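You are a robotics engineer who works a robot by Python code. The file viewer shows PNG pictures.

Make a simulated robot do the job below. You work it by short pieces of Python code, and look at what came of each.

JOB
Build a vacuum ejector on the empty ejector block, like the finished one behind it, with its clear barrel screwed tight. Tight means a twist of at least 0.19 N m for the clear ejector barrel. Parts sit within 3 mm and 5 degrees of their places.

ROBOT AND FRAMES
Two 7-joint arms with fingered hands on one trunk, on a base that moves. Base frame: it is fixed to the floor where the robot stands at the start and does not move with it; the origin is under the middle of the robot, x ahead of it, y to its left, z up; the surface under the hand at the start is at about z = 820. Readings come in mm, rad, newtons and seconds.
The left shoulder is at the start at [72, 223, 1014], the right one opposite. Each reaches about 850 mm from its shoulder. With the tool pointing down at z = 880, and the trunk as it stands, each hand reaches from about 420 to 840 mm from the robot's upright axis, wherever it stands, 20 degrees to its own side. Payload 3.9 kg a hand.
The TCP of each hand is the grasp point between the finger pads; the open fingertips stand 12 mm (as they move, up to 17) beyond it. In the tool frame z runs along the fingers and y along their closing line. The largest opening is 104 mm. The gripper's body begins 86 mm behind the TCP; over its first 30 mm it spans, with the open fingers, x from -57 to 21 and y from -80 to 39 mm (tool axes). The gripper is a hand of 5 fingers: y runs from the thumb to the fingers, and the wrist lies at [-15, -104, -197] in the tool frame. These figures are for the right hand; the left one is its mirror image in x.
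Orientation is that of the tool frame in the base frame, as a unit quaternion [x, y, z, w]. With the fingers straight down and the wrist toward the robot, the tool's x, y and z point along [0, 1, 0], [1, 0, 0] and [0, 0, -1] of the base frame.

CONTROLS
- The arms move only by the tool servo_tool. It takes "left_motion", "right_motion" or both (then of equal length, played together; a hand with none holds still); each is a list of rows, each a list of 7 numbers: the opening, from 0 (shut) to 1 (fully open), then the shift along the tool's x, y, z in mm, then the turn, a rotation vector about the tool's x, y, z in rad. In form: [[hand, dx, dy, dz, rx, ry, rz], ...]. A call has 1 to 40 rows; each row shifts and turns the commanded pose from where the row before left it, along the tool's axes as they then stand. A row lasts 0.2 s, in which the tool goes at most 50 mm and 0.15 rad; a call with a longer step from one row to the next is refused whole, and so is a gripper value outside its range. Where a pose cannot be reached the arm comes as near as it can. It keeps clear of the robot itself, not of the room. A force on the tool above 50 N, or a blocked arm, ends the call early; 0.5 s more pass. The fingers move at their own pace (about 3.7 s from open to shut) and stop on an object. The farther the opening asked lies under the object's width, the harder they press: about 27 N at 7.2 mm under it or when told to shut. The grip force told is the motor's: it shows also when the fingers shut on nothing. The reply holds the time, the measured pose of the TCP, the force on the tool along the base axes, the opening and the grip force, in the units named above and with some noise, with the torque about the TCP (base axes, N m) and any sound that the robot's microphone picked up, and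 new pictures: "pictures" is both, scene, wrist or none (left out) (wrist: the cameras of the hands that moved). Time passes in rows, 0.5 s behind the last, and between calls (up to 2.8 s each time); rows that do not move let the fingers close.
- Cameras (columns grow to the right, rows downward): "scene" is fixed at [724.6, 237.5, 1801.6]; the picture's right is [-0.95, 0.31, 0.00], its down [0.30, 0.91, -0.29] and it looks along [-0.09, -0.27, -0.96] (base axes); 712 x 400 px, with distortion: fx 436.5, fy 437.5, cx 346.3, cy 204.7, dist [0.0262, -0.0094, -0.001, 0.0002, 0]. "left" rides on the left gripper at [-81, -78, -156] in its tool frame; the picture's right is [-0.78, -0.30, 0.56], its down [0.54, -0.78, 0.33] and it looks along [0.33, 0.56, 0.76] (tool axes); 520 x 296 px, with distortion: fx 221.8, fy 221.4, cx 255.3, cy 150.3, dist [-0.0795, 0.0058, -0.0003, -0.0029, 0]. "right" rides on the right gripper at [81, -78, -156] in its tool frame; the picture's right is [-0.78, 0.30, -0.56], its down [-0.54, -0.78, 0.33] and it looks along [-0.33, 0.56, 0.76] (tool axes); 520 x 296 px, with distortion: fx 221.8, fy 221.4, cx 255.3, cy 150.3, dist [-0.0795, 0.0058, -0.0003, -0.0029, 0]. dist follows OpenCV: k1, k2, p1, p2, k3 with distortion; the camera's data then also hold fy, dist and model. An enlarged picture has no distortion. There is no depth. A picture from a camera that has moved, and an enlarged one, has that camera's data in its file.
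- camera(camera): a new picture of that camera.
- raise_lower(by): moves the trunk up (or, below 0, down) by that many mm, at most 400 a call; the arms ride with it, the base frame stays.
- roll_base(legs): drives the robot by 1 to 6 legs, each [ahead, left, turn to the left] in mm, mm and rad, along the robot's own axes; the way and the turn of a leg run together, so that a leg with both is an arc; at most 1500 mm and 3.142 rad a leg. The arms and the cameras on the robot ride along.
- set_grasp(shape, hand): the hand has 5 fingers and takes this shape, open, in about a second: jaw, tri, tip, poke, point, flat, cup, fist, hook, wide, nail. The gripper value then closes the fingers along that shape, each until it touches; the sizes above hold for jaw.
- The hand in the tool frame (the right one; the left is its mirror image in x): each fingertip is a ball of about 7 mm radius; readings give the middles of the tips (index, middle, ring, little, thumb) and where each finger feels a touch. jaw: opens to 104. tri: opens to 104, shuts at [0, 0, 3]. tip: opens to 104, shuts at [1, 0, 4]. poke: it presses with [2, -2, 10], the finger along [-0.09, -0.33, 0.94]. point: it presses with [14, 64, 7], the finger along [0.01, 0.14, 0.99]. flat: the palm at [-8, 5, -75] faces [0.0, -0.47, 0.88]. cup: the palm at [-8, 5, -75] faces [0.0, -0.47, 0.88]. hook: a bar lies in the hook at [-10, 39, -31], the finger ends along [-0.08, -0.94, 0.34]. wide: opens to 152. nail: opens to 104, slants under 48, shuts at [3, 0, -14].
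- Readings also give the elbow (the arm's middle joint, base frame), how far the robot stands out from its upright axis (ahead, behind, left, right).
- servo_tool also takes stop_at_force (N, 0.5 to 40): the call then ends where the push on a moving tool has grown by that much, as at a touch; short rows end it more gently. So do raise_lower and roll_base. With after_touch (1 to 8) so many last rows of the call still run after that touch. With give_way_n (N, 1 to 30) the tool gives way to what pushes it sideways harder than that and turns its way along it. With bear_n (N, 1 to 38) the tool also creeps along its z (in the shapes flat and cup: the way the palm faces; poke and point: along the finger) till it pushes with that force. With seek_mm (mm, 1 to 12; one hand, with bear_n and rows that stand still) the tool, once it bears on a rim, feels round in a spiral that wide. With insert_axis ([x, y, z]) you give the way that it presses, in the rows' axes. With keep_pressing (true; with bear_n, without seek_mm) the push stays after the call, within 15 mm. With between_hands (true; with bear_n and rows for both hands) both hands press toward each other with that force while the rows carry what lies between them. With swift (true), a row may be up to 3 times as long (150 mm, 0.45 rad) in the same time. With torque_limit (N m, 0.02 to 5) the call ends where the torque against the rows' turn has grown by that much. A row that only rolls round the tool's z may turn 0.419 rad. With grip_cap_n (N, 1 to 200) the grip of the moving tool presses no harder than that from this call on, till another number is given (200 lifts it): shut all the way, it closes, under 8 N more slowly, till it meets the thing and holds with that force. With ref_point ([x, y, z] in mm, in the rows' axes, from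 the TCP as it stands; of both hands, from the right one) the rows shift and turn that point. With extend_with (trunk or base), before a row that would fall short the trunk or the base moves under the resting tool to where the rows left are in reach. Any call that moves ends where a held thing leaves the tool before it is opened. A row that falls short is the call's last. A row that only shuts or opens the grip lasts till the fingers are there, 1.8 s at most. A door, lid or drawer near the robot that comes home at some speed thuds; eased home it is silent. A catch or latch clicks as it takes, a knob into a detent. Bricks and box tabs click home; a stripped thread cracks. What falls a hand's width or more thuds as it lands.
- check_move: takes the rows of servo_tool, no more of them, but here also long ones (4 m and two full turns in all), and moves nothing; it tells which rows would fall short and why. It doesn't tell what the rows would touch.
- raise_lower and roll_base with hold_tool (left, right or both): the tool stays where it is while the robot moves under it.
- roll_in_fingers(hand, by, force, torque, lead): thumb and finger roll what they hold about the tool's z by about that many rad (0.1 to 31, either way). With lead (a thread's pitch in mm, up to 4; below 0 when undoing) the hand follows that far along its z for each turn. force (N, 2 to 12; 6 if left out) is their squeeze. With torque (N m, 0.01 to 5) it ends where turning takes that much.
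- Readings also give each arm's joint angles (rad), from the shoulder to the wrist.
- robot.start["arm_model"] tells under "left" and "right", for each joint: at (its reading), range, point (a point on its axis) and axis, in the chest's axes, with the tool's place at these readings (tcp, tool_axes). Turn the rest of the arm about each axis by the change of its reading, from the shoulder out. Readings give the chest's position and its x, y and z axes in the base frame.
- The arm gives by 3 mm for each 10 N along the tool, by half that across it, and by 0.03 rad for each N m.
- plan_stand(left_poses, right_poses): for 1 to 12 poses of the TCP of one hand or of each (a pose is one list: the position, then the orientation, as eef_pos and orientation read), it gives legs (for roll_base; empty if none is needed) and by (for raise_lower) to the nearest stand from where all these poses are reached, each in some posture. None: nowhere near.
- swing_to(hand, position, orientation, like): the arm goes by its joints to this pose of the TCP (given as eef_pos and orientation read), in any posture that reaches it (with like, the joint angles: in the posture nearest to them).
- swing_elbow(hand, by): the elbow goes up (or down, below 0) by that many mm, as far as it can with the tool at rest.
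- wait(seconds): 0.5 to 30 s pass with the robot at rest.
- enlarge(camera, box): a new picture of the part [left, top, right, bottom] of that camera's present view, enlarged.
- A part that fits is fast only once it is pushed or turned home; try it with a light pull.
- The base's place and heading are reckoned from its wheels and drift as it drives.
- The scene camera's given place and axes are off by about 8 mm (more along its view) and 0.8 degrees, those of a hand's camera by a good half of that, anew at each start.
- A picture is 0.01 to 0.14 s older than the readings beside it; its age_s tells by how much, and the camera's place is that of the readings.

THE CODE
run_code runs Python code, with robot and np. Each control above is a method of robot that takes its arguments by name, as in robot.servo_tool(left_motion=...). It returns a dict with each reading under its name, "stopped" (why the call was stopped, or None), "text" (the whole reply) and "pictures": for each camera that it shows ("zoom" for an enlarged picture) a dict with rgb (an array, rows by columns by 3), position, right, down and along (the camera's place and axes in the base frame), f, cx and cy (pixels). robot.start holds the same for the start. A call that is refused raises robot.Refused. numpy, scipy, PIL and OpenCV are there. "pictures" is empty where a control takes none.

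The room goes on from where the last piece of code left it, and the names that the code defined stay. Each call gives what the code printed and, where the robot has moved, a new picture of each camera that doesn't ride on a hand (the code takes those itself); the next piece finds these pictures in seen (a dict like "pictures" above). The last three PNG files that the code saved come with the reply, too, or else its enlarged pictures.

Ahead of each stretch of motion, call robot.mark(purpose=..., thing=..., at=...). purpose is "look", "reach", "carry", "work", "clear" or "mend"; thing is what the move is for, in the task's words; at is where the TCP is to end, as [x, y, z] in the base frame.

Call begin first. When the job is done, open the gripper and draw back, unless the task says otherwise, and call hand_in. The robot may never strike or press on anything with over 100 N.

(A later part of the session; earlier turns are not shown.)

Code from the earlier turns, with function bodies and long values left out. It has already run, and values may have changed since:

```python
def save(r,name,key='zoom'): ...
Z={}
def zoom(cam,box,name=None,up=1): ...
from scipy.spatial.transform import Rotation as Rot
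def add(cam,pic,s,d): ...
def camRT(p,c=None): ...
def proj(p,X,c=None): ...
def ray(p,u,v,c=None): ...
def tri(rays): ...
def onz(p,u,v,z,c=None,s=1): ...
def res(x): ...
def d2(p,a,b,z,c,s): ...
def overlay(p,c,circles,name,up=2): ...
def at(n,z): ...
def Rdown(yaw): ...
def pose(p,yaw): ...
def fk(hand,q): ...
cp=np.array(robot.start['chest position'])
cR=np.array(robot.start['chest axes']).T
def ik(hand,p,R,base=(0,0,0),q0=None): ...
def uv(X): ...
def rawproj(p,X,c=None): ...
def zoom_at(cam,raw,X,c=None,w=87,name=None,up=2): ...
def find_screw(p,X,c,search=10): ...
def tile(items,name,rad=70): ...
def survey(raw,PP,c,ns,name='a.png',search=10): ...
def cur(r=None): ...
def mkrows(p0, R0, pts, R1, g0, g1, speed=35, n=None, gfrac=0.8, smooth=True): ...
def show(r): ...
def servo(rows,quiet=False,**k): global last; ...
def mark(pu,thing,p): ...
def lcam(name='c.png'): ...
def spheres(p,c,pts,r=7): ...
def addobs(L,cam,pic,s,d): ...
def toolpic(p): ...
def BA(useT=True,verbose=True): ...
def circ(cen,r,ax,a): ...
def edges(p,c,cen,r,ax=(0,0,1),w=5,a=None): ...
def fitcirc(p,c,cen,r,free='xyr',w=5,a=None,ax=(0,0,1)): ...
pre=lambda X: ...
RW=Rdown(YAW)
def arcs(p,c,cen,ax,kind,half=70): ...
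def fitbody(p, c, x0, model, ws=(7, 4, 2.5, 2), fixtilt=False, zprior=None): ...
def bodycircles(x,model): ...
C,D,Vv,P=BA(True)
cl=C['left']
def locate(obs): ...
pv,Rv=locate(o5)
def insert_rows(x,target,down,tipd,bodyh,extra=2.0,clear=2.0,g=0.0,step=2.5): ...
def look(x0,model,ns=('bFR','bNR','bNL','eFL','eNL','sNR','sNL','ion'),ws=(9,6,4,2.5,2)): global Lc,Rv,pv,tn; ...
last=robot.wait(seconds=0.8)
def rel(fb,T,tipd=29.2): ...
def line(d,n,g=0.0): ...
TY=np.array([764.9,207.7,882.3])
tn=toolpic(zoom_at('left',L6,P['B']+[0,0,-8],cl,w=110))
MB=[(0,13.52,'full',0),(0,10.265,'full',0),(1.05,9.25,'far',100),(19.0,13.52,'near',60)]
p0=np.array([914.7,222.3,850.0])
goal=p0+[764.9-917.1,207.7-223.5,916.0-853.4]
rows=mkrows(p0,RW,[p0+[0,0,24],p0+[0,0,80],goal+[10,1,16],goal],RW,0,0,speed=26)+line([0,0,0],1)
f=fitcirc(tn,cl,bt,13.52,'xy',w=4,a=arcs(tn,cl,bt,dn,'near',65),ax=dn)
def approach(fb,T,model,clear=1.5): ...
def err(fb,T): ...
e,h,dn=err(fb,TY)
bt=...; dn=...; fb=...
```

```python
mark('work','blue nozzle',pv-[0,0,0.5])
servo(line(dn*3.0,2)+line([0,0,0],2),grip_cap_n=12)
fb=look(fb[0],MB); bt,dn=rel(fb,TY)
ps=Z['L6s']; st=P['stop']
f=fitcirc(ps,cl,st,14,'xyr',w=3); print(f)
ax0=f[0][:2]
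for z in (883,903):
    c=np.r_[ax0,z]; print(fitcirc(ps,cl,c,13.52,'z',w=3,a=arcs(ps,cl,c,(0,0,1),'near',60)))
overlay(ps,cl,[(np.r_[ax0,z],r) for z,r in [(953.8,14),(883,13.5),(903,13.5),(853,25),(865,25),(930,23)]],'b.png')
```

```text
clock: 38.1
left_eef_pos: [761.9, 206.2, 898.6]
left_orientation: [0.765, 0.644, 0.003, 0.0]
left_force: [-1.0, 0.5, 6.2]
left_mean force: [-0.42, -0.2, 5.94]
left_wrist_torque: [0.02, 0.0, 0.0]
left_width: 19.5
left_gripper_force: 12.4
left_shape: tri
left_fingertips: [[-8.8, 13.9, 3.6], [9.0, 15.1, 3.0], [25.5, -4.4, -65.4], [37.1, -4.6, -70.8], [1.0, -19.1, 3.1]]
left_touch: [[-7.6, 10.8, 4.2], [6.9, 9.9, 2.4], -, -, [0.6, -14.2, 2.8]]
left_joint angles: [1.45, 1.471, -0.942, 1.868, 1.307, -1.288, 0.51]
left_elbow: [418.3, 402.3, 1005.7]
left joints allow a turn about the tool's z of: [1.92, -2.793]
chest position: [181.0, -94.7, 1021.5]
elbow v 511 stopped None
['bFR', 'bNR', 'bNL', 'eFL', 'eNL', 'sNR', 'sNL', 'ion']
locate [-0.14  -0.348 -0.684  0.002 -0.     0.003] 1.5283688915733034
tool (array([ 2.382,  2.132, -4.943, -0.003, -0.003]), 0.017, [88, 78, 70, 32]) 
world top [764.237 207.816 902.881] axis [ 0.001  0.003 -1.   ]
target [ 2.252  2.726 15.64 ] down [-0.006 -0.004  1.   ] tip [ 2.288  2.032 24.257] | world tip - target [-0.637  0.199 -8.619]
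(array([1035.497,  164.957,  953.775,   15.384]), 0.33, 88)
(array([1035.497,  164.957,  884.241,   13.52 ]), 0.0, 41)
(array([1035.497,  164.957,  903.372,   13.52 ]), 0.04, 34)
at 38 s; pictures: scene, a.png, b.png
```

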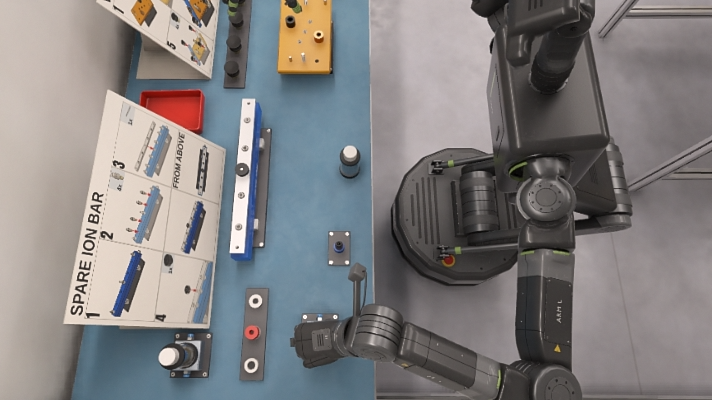

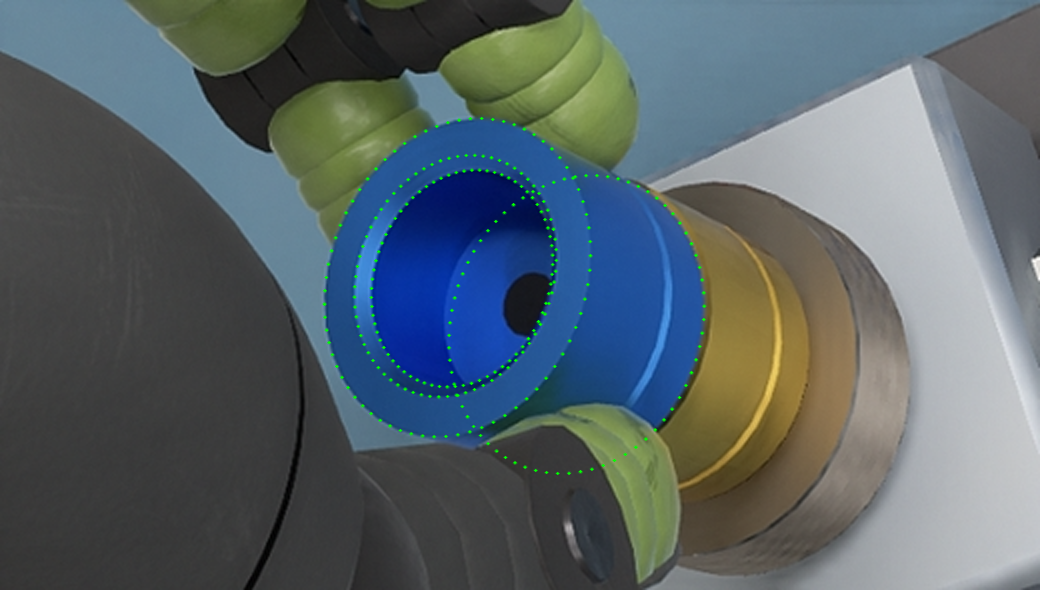

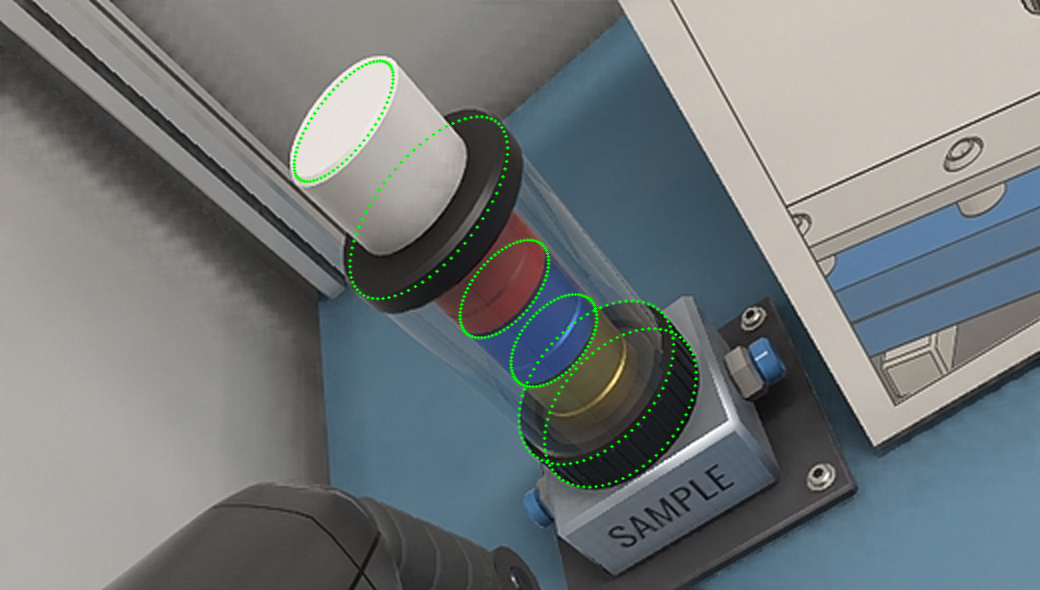

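```python
TB=np.array([764.3,207.8,902.9])
mark('clear','blue nozzle',pv+[0,0,30])
servo(line(dn*-2.5,2,0.42)+[[0.42,0,0,0,0,0,0]]*2,quiet=True); print(last['left_width'],last['left_eef_pos'])
p0,R0_=cur()
goal=P['R']-RW@[1.8,2.0,-4.0]+[-0.3,-0.3,0.4]
mark('reach','red nozzle',goal)
hov=goal+[0,0,26]
servo(mkrows(p0,R0_,[p0+[0,0,28],p0+[0,0,52],hov+[0,0,62],hov],RW,0.42,0.42,speed=30))
L7=lcam(); pc,Rc=cur()
tn=toolpic(zoom_at('left',L7,P['R']+[0,0,-8],cl,w=110)); c0=Rc.T@(P['R']-pc)
f=fitcirc(tn,cl,c0,13.52,'xyz',w=9); print(c0,f); c3=f[0][:3]
f1=fitcirc(tn,cl,c3,5.0,'r',w=3); print(f1)
print(fitcirc(tn,cl,c3+[0,0,19.1],13.52,'z',w=3,a=arcs(tn,cl,c3,(0,0,1),'near',60)))
print(fitcirc(tn,cl,c3+[0,0,1.0],4.0,'zr',w=3,a=arcs(tn,cl,c3,(0,0,1),'far',90)))
overlay(tn,cl,[(c3,13.52),(c3,5),(c3+[0,0,19.1],13.52)],'a.png')
```

```text
42.7 [761.8, 206.2, 898.3]
clock: 42.3
left_eef_pos: [895.5, 160.2, 874.9]
left_orientation: [0.766, 0.642, -0.001, 0.001]
left_force: [0.5, -0.6, -0.8]
left_wrist_torque: [-0.03, -0.02, -0.01]
left_width: 43.5
left_gripper_force: 0.2
left_shape: tri
left_fingertips: [[-8.9, 28.7, 3.8], [8.2, 29.4, 4.1], [25.3, -7.0, -54.3], [35.7, -9.2, -62.1], [-0.5, -29.9, 3.0]]
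left_joint angles: [1.531, 1.025, -0.953, 1.326, 1.127, -1.299, 0.328]
left_elbow: [532.6, 314.6, 975.5]
left joints allow a turn about the tool's z of: [1.047, -1.92]
chest position: [181.7, -94.0, 1021.3]
elbow v 462 stopped None
[ 1.411  1.336 21.439] (array([ 1.369,  1.014, 21.216, 13.52 ]), 0.01, 88)
(array([ 1.369,  1.014, 21.216,  5.27 ]), 0.14, 68)
(array([ 1.369,  1.014, 39.981, 13.52 ]), 0.0, 42)
(array([ 1.369,  1.014, 22.185,  4.216]), 0.0, 62)
at 42 s; pictures: scene, c.png, a.png
```

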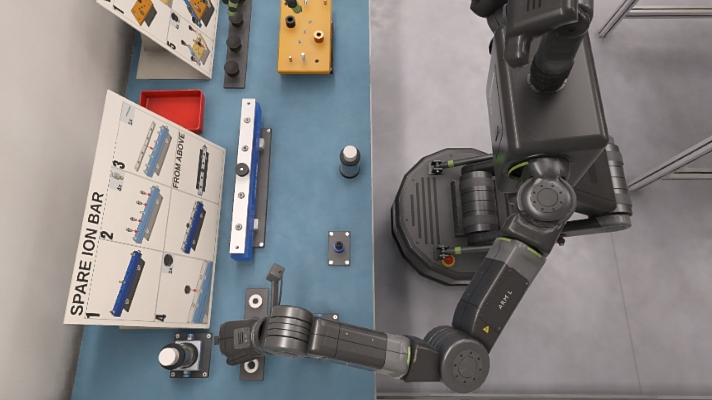

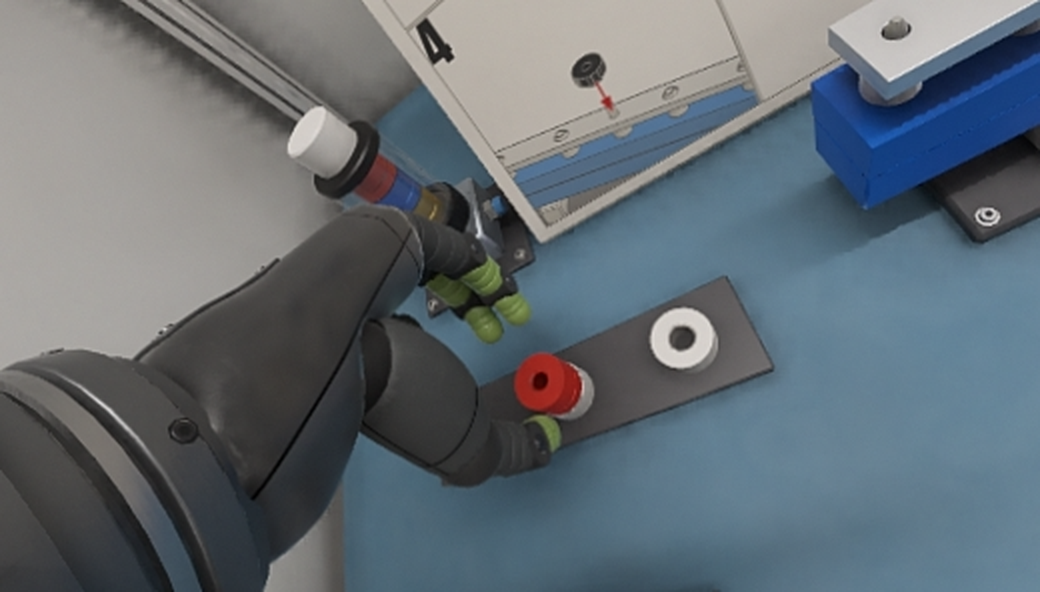

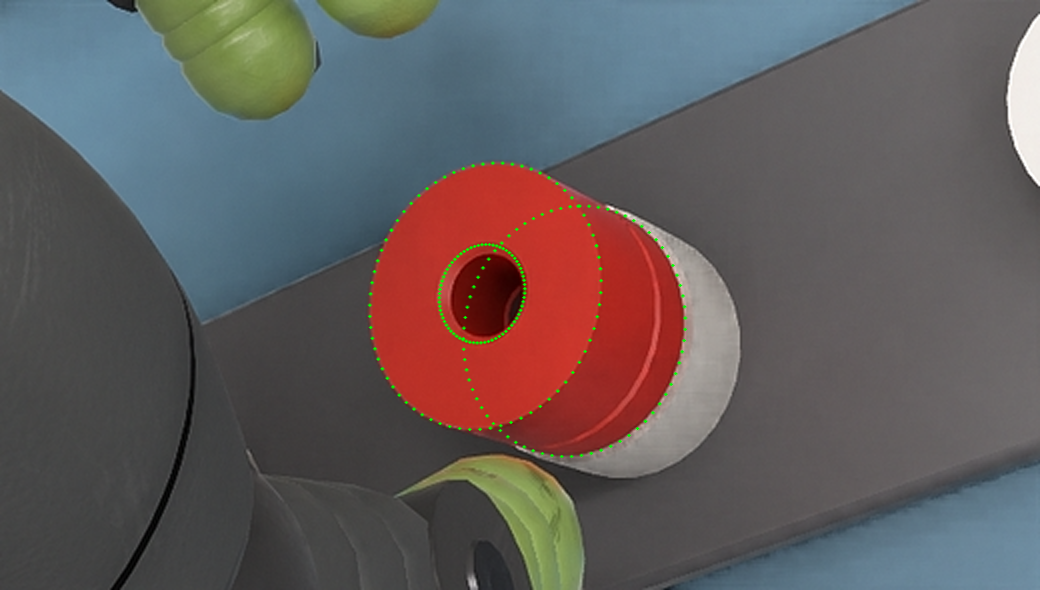

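```python
MR=[(0,13.52,'full',0),(0.97,4.216,'far',90),(18.8,13.52,'near',60)]
d=c3-np.array([1.6,1.5,-4.2])
rows=mkrows(np.zeros(3),np.eye(3),[d],np.eye(3),0.42,0.36,n=4)+[[0.36,0,0,0,0,0,0]]+[[0,0,0,0,0,0,0]]*5
servo(rows,grip_cap_n=10)
fb=look([1.8,2,-4.0,0,0],MR,ns=('sNR','ion'))
if fb[1]<0.1 and abs(fb[0][0]-1.9)<1.2 and last['left_gripper_force']>7:
    p0=pv.copy(); goal=p0+[764.3-897.4,207.8-161.0,935.6-853.4]
    mark('carry','red nozzle',goal)
    servo(mkrows(p0,RW,[p0+[0,0,26],p0+[0,0,100],goal+[10,-3,18],goal],RW,0,0,speed=26)+line([0,0,0],1))
    fb=look(fb[0],MR); e,h,dn=err(fb,TB); bt=Rv.T@(TB-pv)
    f=fitcirc(tn,cl,bt,13.52,'xy',w=4,a=arcs(tn,cl,bt,dn,'near',65),ax=dn); print('blue rim',f,bt)
```

```text
clock: 45.8
left_eef_pos: [894.3, 157.9, 849.0]
left_orientation: [0.766, 0.642, -0.001, 0.002]
left_force: [-0.5, 0.0, 0.7]
left_mean force: [-0.05, -0.02, 0.35]
left_wrist_torque: [0.03, 0.0, -0.04]
left_width: 18.1
left_gripper_force: 10.0
left_shape: tri
left_fingertips: [[-8.4, 14.9, 3.9], [9.6, 16.3, 4.2], [25.1, -5.4, -65.2], [37.2, -6.3, -70.1], [0.7, -19.7, 2.7]]
left_touch: [[-6.7, 11.5, 4.8], [6.8, 12.4, 4.4], -, -, [0.1, -14.6, 4.5]]
left_joint angles: [1.473, 1.033, -0.956, 1.346, 1.115, -1.246, 0.347]
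left_elbow: [530.5, 321.4, 968.9]
left joints allow a turn about the tool's z of: [1.222, -1.92]
chest position: [181.6, -94.1, 1021.3]
elbow v 468 stopped None
['sNR', 'ion']
locate [ 0.795  0.578  0.408 -0.    -0.     0.003] 1.3286504302415445
tool (array([ 3.269,  2.213, -3.817,  0.003, -0.006]), 0.01, [84, 62, 32]) 
world top [897.831 161.338 853.215] axis [-0.004 -0.001 -1.   ]
at 46 s; pictures: scene, a.png
```

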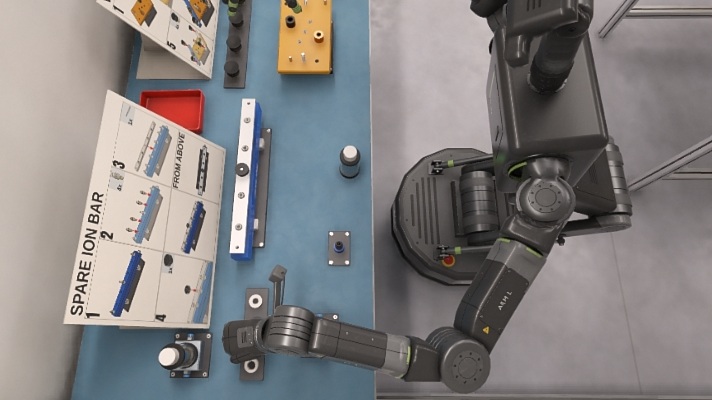

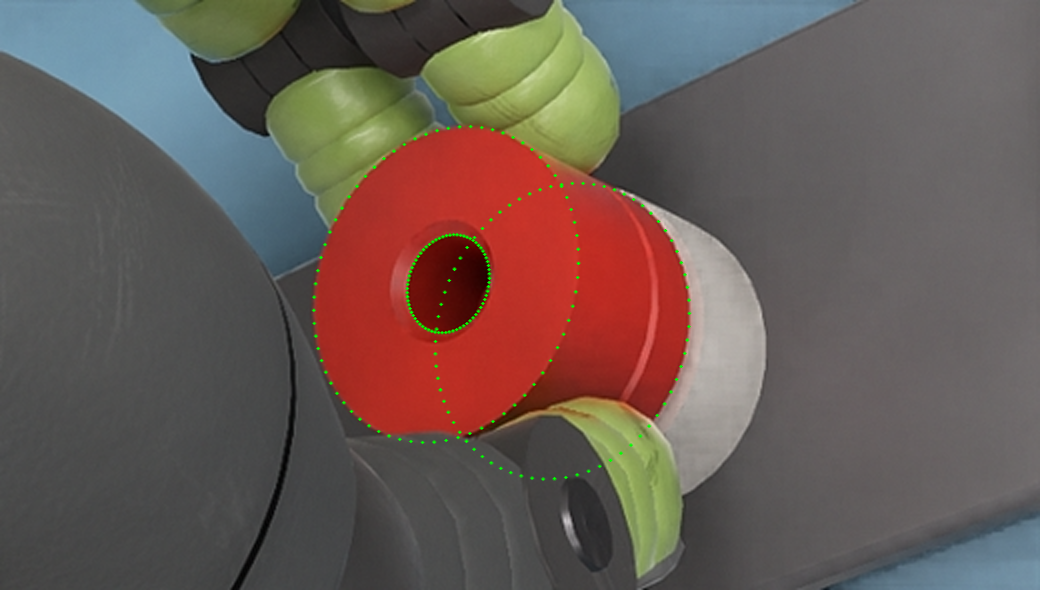

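```python
p0=pv.copy(); goal=p0+[764.3-897.6,207.8-161.3-0.5,935.6-853.3]
mark('carry','red nozzle',goal)
servo(mkrows(p0,RW,[p0+[0,0,26],p0+[0,0,100],goal+[6,-2,22],goal],RW,0,0,speed=26)+line([0,0,0],1))
fb=look(fb[0],MR); e,h,dn=err(fb,TB); bt=Rv.T@(TB-pv)
f=fitcirc(tn,cl,bt,13.52,'xy',w=4,a=arcs(tn,cl,bt,dn,'near',65),ax=dn); print('blue rim',f,bt); print(e,h)
```

```text
clock: 49.0
left_eef_pos: [761.3, 205.9, 931.3]
left_orientation: [0.766, 0.642, -0.001, 0.002]
left_force: [0.3, 1.0, -0.7]
left_wrist_torque: [0.0, 0.03, -0.01]
left_width: 18.4
left_gripper_force: 9.6
left_shape: tri
left_fingertips: [[-8.4, 14.9, 3.9], [7.8, 16.3, 4.1], [25.0, -5.8, -66.2], [37.7, -5.7, -70.0], [0.7, -19.7, 2.7]]
left_touch: [[-7.5, 11.2, 4.9], [6.9, 11.4, 4.9], -, -, [0.0, -13.0, 4.1]]
left_joint angles: [1.491, 1.435, -0.857, 1.834, 1.339, -1.405, 0.478]
left_elbow: [430.0, 398.3, 1004.4]
left joints allow a turn about the tool's z of: [1.745, -2.443]
chest position: [181.2, -93.6, 1021.3]
elbow v 510 stopped None
['bFR', 'bNR', 'bNL', 'eFL', 'eNL', 'sNR', 'sNL', 'ion']
locate [-0.432  0.312  0.638  0.002  0.     0.004] 1.911773746663032
tool (array([ 3.356,  2.467, -3.662, -0.016, -0.014]), 0.02, [79, 62, 21]) 
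world top [763.87  209.108 935.594] axis [-0.016 -0.016 -1.   ]
target [ 2.228  3.077 29.035] down [ 0.003 -0.001  1.   ] tip [ 2.893  2.067 25.531] | world tip - target [-0.884  0.838  3.501]
blue rim (array([ 2.564,  3.123, 29.035, 13.52 ]), 0.01, 39) [ 2.228  3.077 29.035]
[-0.675  1.014  0.003] 3.5011561699237124
at 49 s; pictures: scene, a.png
```

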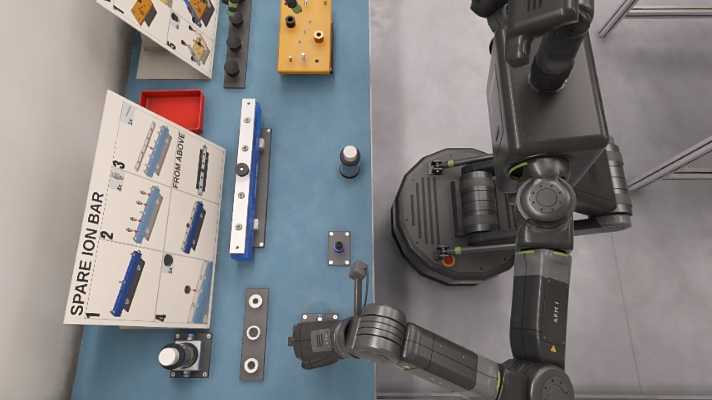

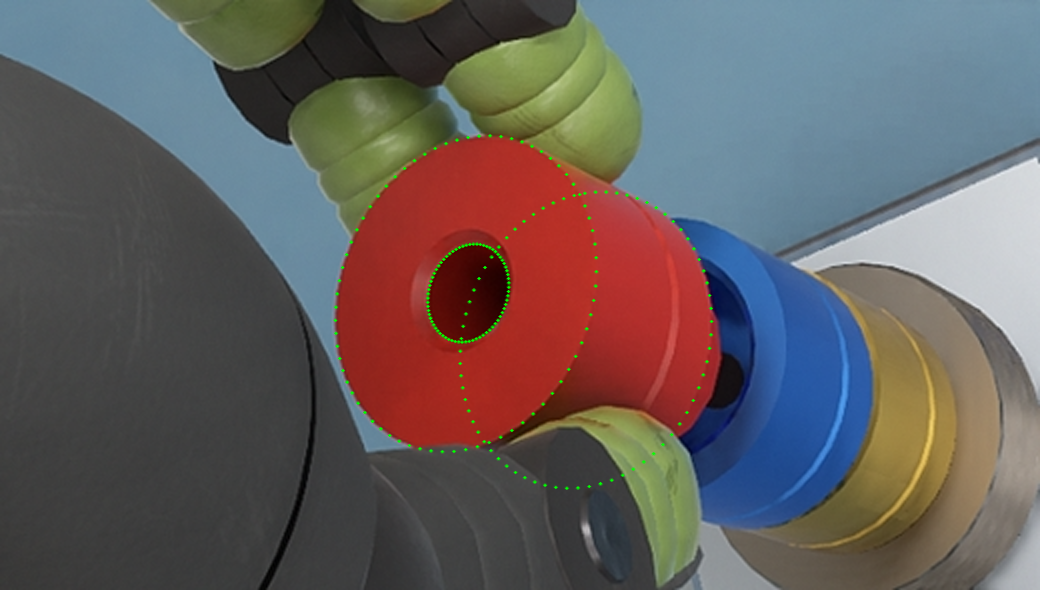

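```python
TB=np.array([764.4,208.1,902.9]); e,h,dn=err(fb,TB)
mark('carry','red nozzle',pv+[0.8,-0.5,-12.7])
servo(line(e*.6+dn*(h-0.6),2),quiet=True,stop_at_force=4)
fb=look(fb[0],MR); e,h,dn=err(fb,TB); print(e,h)
if np.linalg.norm(e)<0.9:
    servo(line(dn*1.0+e*.5,1)+line(dn*3,3)+line(dn*(h+8.5),4),stop_at_force=6)
    fb=look(fb[0],MR); bt,dn=rel(fb,TB)
```

```text
target [ 2.541  3.125 29.034] down [ 0.003 -0.001  1.   ] tip [ 2.893  2.067 25.531] | world tip - target [-0.984  0.538  3.501]
['bFR', 'bNR', 'bNL', 'eFL', 'eNL', 'sNR', 'sNL', 'ion']
locate [ 0.218  1.576  0.524  0.001 -0.001  0.004] 2.87037601587515
tool (array([ 3.32 ,  2.459, -3.702, -0.015, -0.015]), 0.043, [79, 62, 29]) 
world top [764.905 208.836 932.521] axis [-0.017 -0.014 -1.   ]
target [ 2.571  2.062 25.921] down [ 0.002 -0.001  1.   ] tip [ 2.883  2.009 25.492] | world tip - target [0.001 0.317 0.428]
[-0.313  0.053  0.001] 0.428311397127621
clock: 51.7
left_eef_pos: [760.7, 204.1, 917.3]
left_orientation: [0.766, 0.642, 0.0, 0.003]
left_force: [-0.4, 0.4, 3.8]
left_wrist_torque: [-0.04, 0.0, 0.0]
left_width: 18.8
left_gripper_force: 10.0
left_shape: tri
left_fingertips: [[-8.4, 14.9, 3.9], [7.8, 16.3, 4.1], [25.0, -5.8, -66.2], [37.7, -5.7, -70.0], [0.7, -19.7, 2.7]]
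left_touch: [[-6.4, 9.7, 4.1], [6.0, 11.1, 3.5], -, -, [0.1, -14.2, 2.9]]
left_joint angles: [1.456, 1.45, -0.871, 1.848, 1.328, -1.358, 0.49]
left_elbow: [426.7, 403.2, 1005.9]
left joints allow a turn about the tool's z of: [1.745, -2.618]
chest position: [182.2, -95.2, 1021.6]
elbow v 514 stopped None
['bFR', 'bNR', 'bNL', 'eFL', 'eNL', 'sNR', 'sNL', 'ion']
locate [0.561 1.356 1.151 0.002 0.    0.005] 3.6576875944722635
tool (array([ 3.112,  2.311, -4.493, -0.001, -0.005]), 0.062, [80, 62, 27]) 
world top [764.051 208.139 922.947] axis [-0.002 -0.002 -1.   ]
target [ 3.163  2.583 15.556] down [ 0.002 -0.004  1.   ] tip [ 3.089  2.154 24.707] | world tip - target [-0.403 -0.019 -9.153]
at 52 s; pictures: scene, a.png
```

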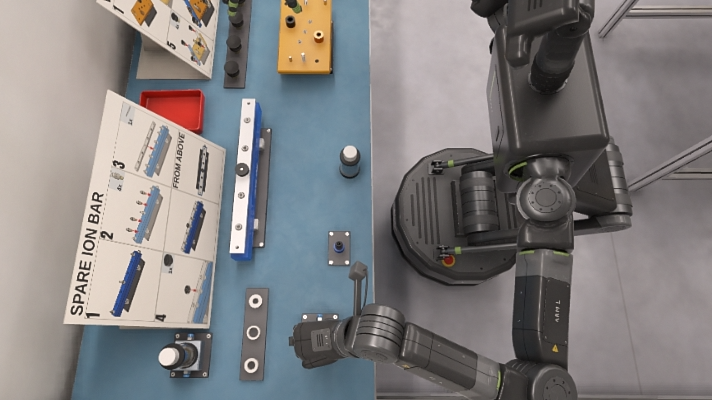

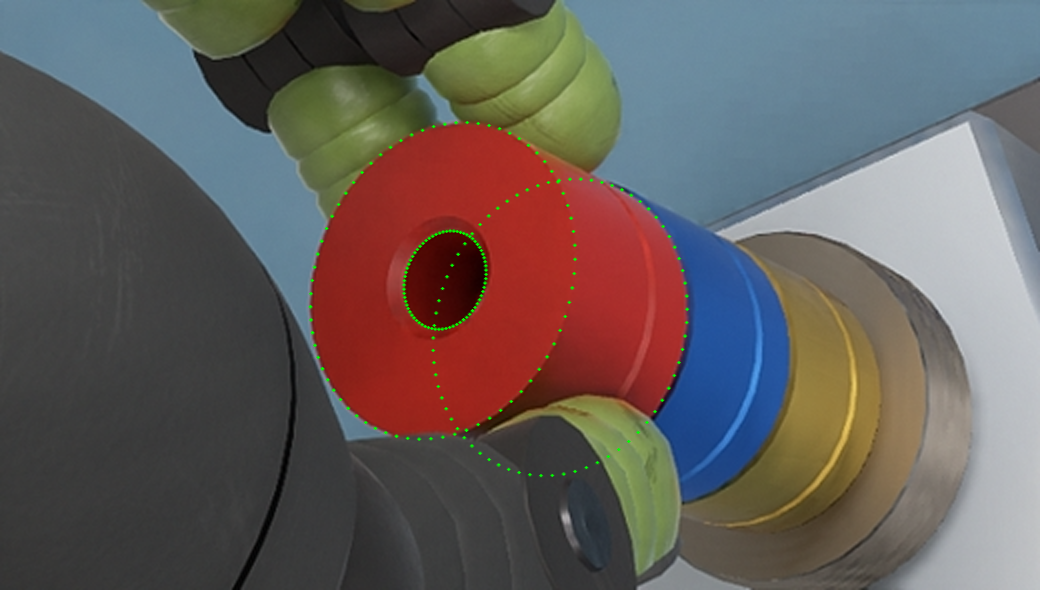

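```python
TR=np.array([764.1,208.1,922.9])
def chain(poses):
    p,R=cur(); rows=[]
    for p1,y in poses:
        R1=Rdown(y); p1=np.array(p1,float)
        rows.append([0.4]+[float(v) for v in R.T@(p1-p)]+[float(v) for v in Rot.from_matrix(R.T@R1).as_rotvec()]); p,R=p1,R1
    return rows
for yb,ys in [(-30,50),(-45,50),(-30,70),(-15,30)]:
    print(yb,ys,robot.check_move(left_motion=chain([(at('boss',970),-10),(at('bar',960),yb),(at('bar',912),yb),(at('bar',970),yb),(at('boss',1040),ys),(at('boss',950),ys),(at('boss',948),-35)]))['text'])
base=(146.9,-84.3,np.degrees(-0.287)); q=np.array(last['left_joint angles'])
for n,z,y in [('bar',912,-45),('bar',912,-30),('boss',1040,30),('boss',1040,50),('boss',950,50),('boss',950,80),('boss',950,-35),('boss',950,-50)]:
    qq,e=ik('left',at(n,z),Rdown(y),base,q); pts=fk('left',qq)[2]; print(n,z,y,qq,round(e,1),'elbow v',(cp+cR@pts[3])[1]-32,'wrist v',(cp+cR@pts[5])[1]-26)
```

```text
-30 50 every row is in reach
left fingertips at the last pose, as now bent (base frame): [[772.0, 192.0, 942.0], [783.0, 206.0, 942.0], [775.0, 232.0, 1012.0], [782.0, 242.0, 1016.0], [749.0, 219.0, 943.0]]
-45 50 every row is in reach
left fingertips at the last pose, as now bent (base frame): [[772.0, 192.0, 942.0], [783.0, 206.0, 942.0], [775.0, 232.0, 1012.0], [782.0, 242.0, 1016.0], [749.0, 219.0, 943.0]]
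-30 70 every row is in reach
left fingertips at the last pose, as now bent (base frame): [[772.0, 192.0, 942.0], [783.0, 206.0, 942.0], [775.0, 232.0, 1012.0], [782.0, 242.0, 1016.0], [749.0, 219.0, 943.0]]
-15 30 every row is in reach
left fingertips at the last pose, as now bent (base frame): [[772.0, 192.0, 942.0], [783.0, 206.0, 942.0], [775.0, 232.0, 1012.0], [782.0, 241.0, 1016.0], [749.0, 219.0, 943.0]]
bar 912 -45 [ 1.673  0.665 -1.076  2.236  1.204 -1.614  0.962] 0.0 elbow v 379.12151880112225 wrist v 106.38912732422705
bar 912 -30 [ 1.703  0.589 -1.109  2.25   1.123 -1.788  1.251] 0.0 elbow v 357.7582834037474 wrist v 82.35548224726463
boss 1040 30 [ 1.965  1.134 -1.056  1.676  1.029 -2.007  1.046] 0.0 elbow v 480.1724231078109 wrist v 363.65452793240974
boss 1040 50 [ 2.386  1.078 -1.66   1.613  1.174 -2.007  1.444] 0.0 elbow v 469.84745409624 wrist v 339.25631889934436
boss 950 50 [ 1.882  1.166 -1.258  1.775  0.99  -2.007  1.509] 0.0 elbow v 484.3212478143588 wrist v 339.2523838667684
boss 950 80 [ 2.397  0.988 -2.011  1.582  1.333 -2.007  2.069] 0.0 elbow v 454.26910973223494 wrist v 323.5139845128506
boss 950 -35 [ 1.505  1.375 -0.799  1.625  1.6   -1.421 -0.092] 0.0 elbow v 509.2827931741424 wrist v 476.47508649863
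boss 950 -50 [ 1.494  1.321 -0.757  1.502  1.723 -1.5   -0.403] 0.0 elbow v 504.82469993612483 wrist v 499.24975246909526
at 52 s; pictures: scene
```

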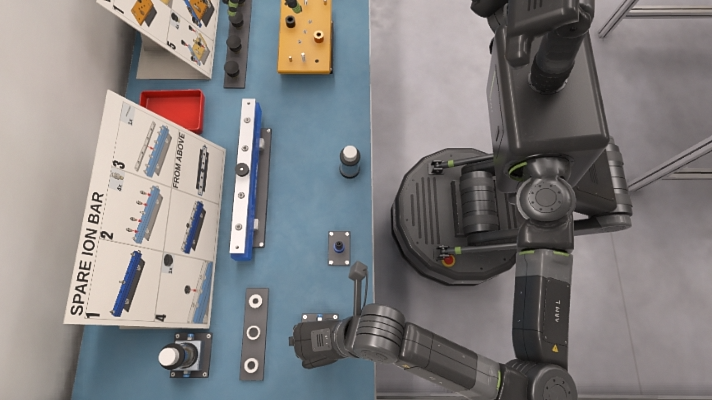

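```python
mark('clear','red nozzle',pv+[0,0,30])
servo(line(dn*-2.0,2,0.46)+[[0.46,0,0,0,0,0,0]]*1,quiet=True); print(last['left_width'],last['left_eef_pos'])
p0,R0_=cur(); RB=Rdown(-35)
goal=P['bar']-RB@[2.4,2.2,-7.0]
mark('reach','clear barrel',goal)
hov=goal+[0,0,34]
servo(mkrows(p0,R0_,[p0+[0,0,28],p0+[0,0,55],hov+[0,0,30],hov],RB,0.46,0.46,speed=45))
L8=lcam(); pc,Rc=cur()
tn=toolpic(zoom_at('left',L8,P['bar']+[0,0,-40],cl,w=150)); c0=Rc.T@(P['bar']-pc); print(c0)
overlay(tn,cl,[(c0,14),(c0+[0,0,24],15.4),(c0+[0,0,24],23),(c0+[0,0,101],25)],'a.png')
Z['Sstack']=zoom('scene',[270,305,370,365],'b.png',1.5)
```

```text
46.8 [761.3, 205.6, 917.3]
clock: 58.5
left_eef_pos: [583.2, -144.5, 945.6]
left_orientation: [0.886, 0.464, 0.002, 0.001]
left_force: [-0.1, -0.6, 0.7]
left_wrist_torque: [-0.02, 0.03, 0.02]
left_width: 46.8
left_gripper_force: 0.0
left_shape: tri
left_fingertips: [[-10.2, 30.5, 3.9], [8.1, 30.9, 3.9], [25.0, -7.5, -54.2], [36.8, -7.7, -62.6], [-0.5, -31.6, 3.1]]
left_joint angles: [1.85, 0.621, -1.136, 2.231, 1.269, -1.714, 1.203]
left_elbow: [591.8, 196.6, 1039.0]
left joints allow a turn about the tool's z of: [3.84, -2.618]
chest position: [179.8, -94.9, 1021.9]
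elbow v 368 stopped None
[ 4.656  2.932 25.963]
at 58 s; pictures: scene, c.png, a.png, b.png
```

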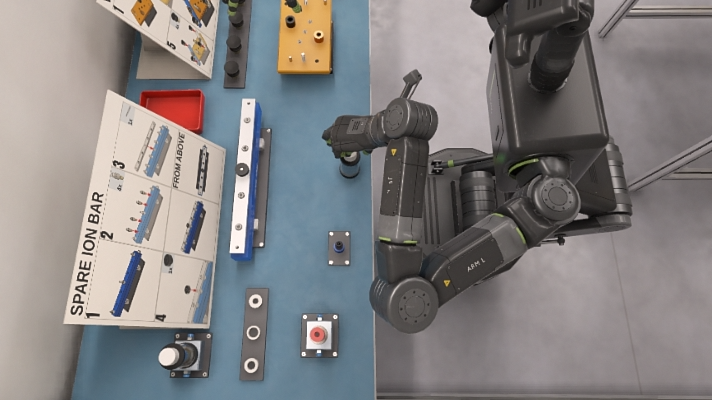

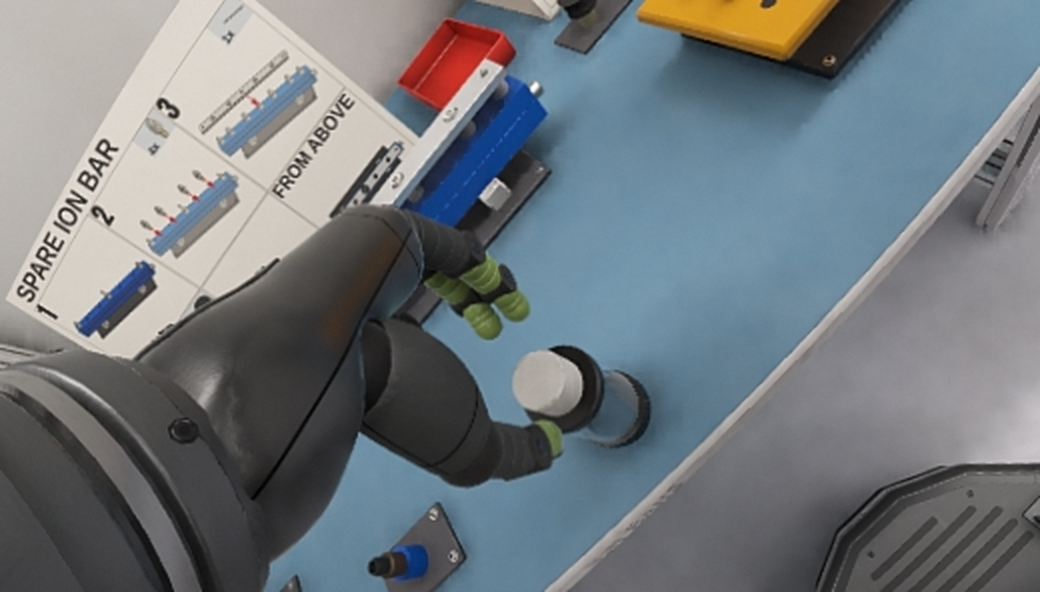

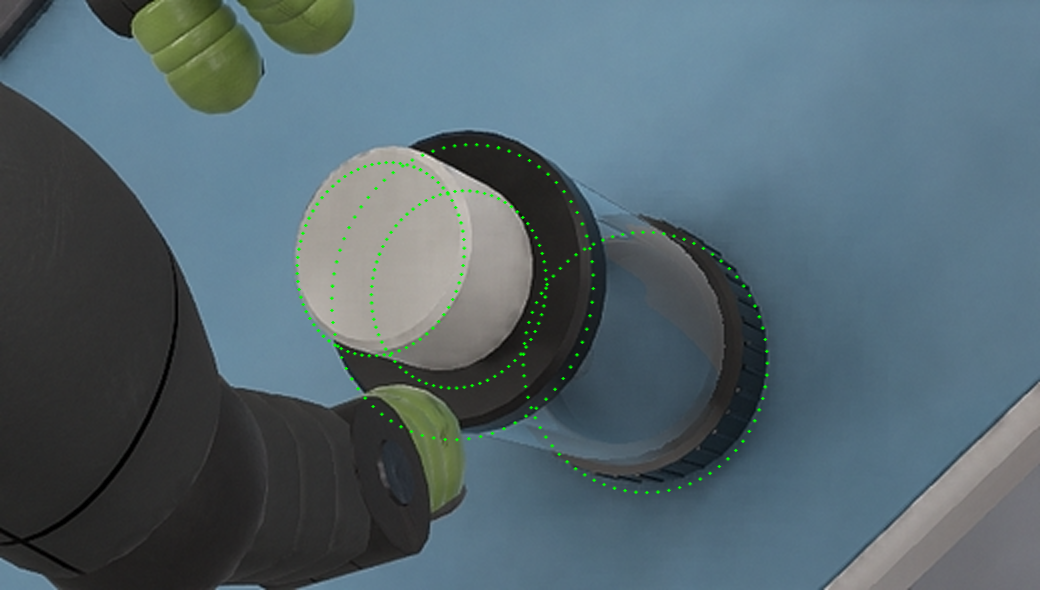

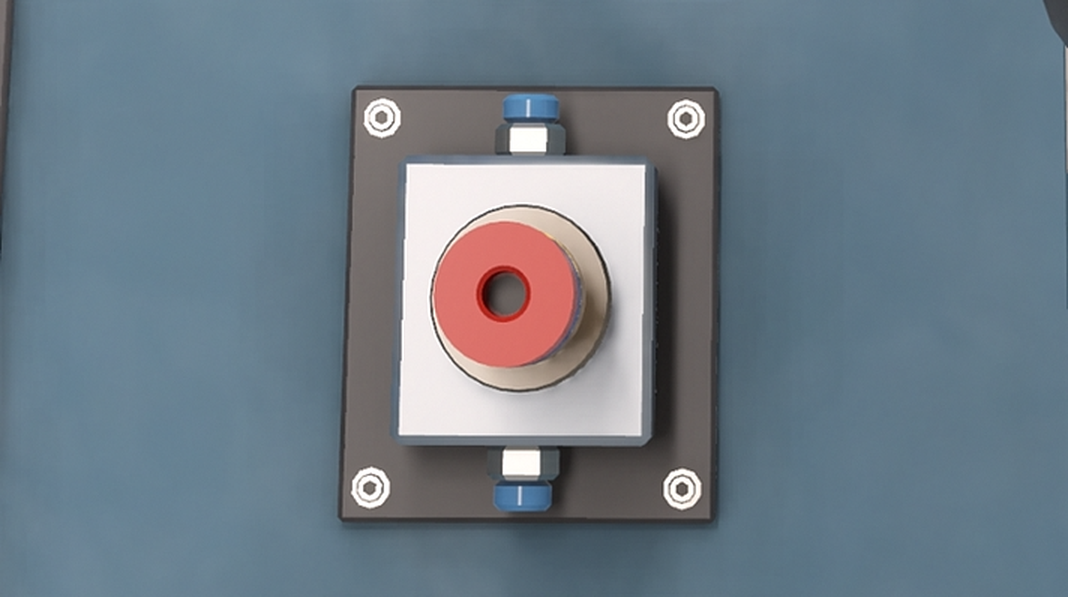

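```python
obs=[]
for n in ('eFR','eNR'):
    p=zoom_at('left',L8,P[n],cl); u=find_screw(p,P[n],cl,4)
    if u is not None: obs.append(('left',p,n,*u))
pv,Rv=locate(obs); dn=Rv.T@[0,0,-1]; c0=Rv.T@(P['bar']-pv); print(len(obs),dn,c0)
tn=toolpic(zoom_at('left',L8,P['bar']+[0,0,-40],cl,w=105))
ct=c0+[-1,1.2,0]
f0=fitcirc(tn,cl,ct+dn*1.0,15.0,'xyr',w=4,ax=dn); print('top',f0)
ct=f0[0][:3]-dn*1.0
fits={}
for nm,d,r,half,w in [('sil',21.5,15,80,6),('capb',29.5,23.4,85,5),('ringb',101,25,75,6)]:
    c=ct+d*dn; f=fitcirc(tn,cl,c,r,'zr',w=w,ax=dn,a=arcs(tn,cl,c,dn,'near',half)); fits[nm]=f; print(nm,f,f[0][2]-ct[2])
    print('   xy',fitcirc(tn,cl,f[0][:3],f[0][3],'xyr',w=3,ax=dn,a=arcs(tn,cl,c,dn,'near',half)))
overlay(tn,cl,[(f0[0][:3],f0[0][3],dn)]+[(f[0][:3],f[0][3],dn) for f in fits.values()],'a.png')
```

```text
locate [-1.098  1.471  0.239  0.002  0.001  0.002] 2.5786476578247783
2 [-0.004 -0.002  1.   ] [ 4.028  4.723 26.204]
top (array([ 4.081,  4.728, 27.204, 14.85 ]), 0.24, 75)
sil (array([ 4.003,  4.685, 46.525, 14.992]), 0.27, 56) 20.32092529701941
   xy (array([ 4.051,  4.565, 46.525, 14.941]), 0.0, 56)
capb (array([ 3.972,  4.669, 55.028, 23.217]), 0.25, 54) 28.82387247990918
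   xy (array([ 4.176,  4.709, 55.028, 23.369]), 0.23, 55)
ringb (array([  3.698,   4.52 , 130.477,  23.938]), 0.35, 44) 104.27301784834529
   xy (array([  4.594,   5.016, 130.477,  24.85 ]), 0.26, 48)
at 58 s; pictures: a.png
```

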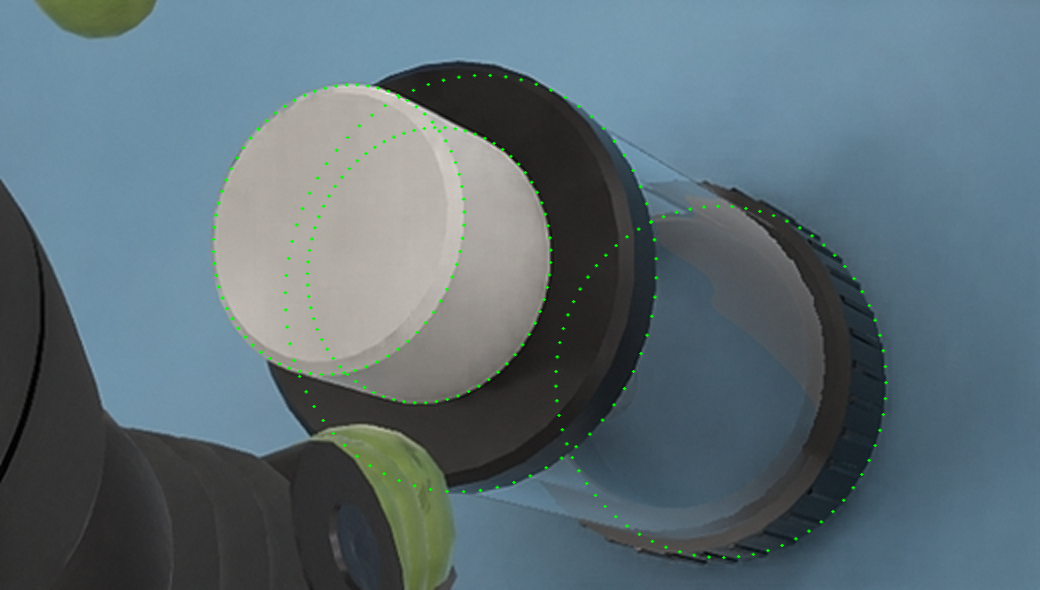

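```python
c=ct+102*dn; f=fitcirc(tn,cl,c,24.6,'z',w=4,ax=dn,a=arcs(tn,cl,c,dn,'near',75)); dR=f[0][2]-ct[2]; print(f,dR)
MBar=[(1.0,14.85,'full',0),(20.32,14.99,'near',80),(28.82,23.22,'near',80),(dR,24.6,'near',75)]
fb=fitbody(tn,cl,np.r_[ct,dn[:2]],MBar,ws=(3,2,2)); print(fb)
d=ct+dn*0-np.array([2.6,2.4,-6.5]); d[:2]*=0.7
mark('reach','clear barrel',goal)
servo(mkrows(np.zeros(3),np.eye(3),[d],np.eye(3),0.46,0.40,n=5),stop_at_force=5)
def lookbar(x0,ns,ws=(8,6,4,2.5,2),model=None,zprior=None):
    global Lc,tn,pv,Rv
    model=model or MBar
    Lc=lcam(); pc,Rc=cur()
    tn=toolpic(zoom_at('left',Lc,pc+Rc@(np.array(x0[:3])+[0,0,42]),cl,w=125))
    fb=fitbody(tn,cl,x0,model,ws=ws,zprior=zprior)
    obs=[]
    for n in ns:
        p=zoom_at('left',Lc,P[n],cl)
        if p is None: continue
        u=find_screw(p,P[n],cl,4)
        if u is not None: obs.append(('left',p,n,*u))
    print([o[2] for o in obs]); pv,Rv=locate(obs)
    ax=Rv@[fb[0][3],fb[0][4],1]; top=pv+Rv@fb[0][:3]
    print('tool',fb,'\nworld top',top,'axis',ax,'bottom',top+102*ax)
    overlay(tn,cl,bodycircles(fb[0],model),'a.png'); return fb
fb=lookbar([2.6,2.4,-6.5,0,0],('eFR','eNR','eFL','eNL'))
```

```text
(array([  3.694,   4.518, 128.334,  24.6  ]), 0.5, 47) 102.12993751623267
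(array([ 3.992,  4.514, 25.787, -0.001, -0.003]), 0.246, [85, 56, 52, 50])
clock: 60.2
left_eef_pos: [586.2, -144.2, 914.7]
left_orientation: [0.886, 0.463, 0.002, 0.001]
left_force: [-0.2, 0.2, 0.2]
left_wrist_torque: [-0.01, 0.02, 0.0]
left_width: 41.4
left_gripper_force: 0.0
left_shape: tri
left_fingertips: [[-8.8, 27.3, 4.2], [8.1, 28.6, 3.7], [25.0, -7.5, -54.2], [36.8, -7.7, -62.6], [-0.2, -29.2, 2.3]]
left_joint angles: [1.78, 0.642, -1.18, 2.267, 1.183, -1.676, 1.211]
left_elbow: [595.0, 202.4, 1019.3]
left joints allow a turn about the tool's z of: [3.84, -2.443]
chest position: [179.8, -95.0, 1021.9]
elbow v 374 stopped None
['eFR', 'eNR']
locate [-1.833  1.545 -0.074  0.001  0.001  0.006] 3.9333025012810423
tool (array([ 2.207,  2.986, -5.989, -0.002, -0.002]), 0.245, [83, 56, 42, 50]) 
world top [ 588.055 -142.531  920.629] axis [ 0.001  0.001 -1.   ] bottom [ 588.167 -142.471  818.628]
at 60 s; pictures: scene, c.png, a.png
```

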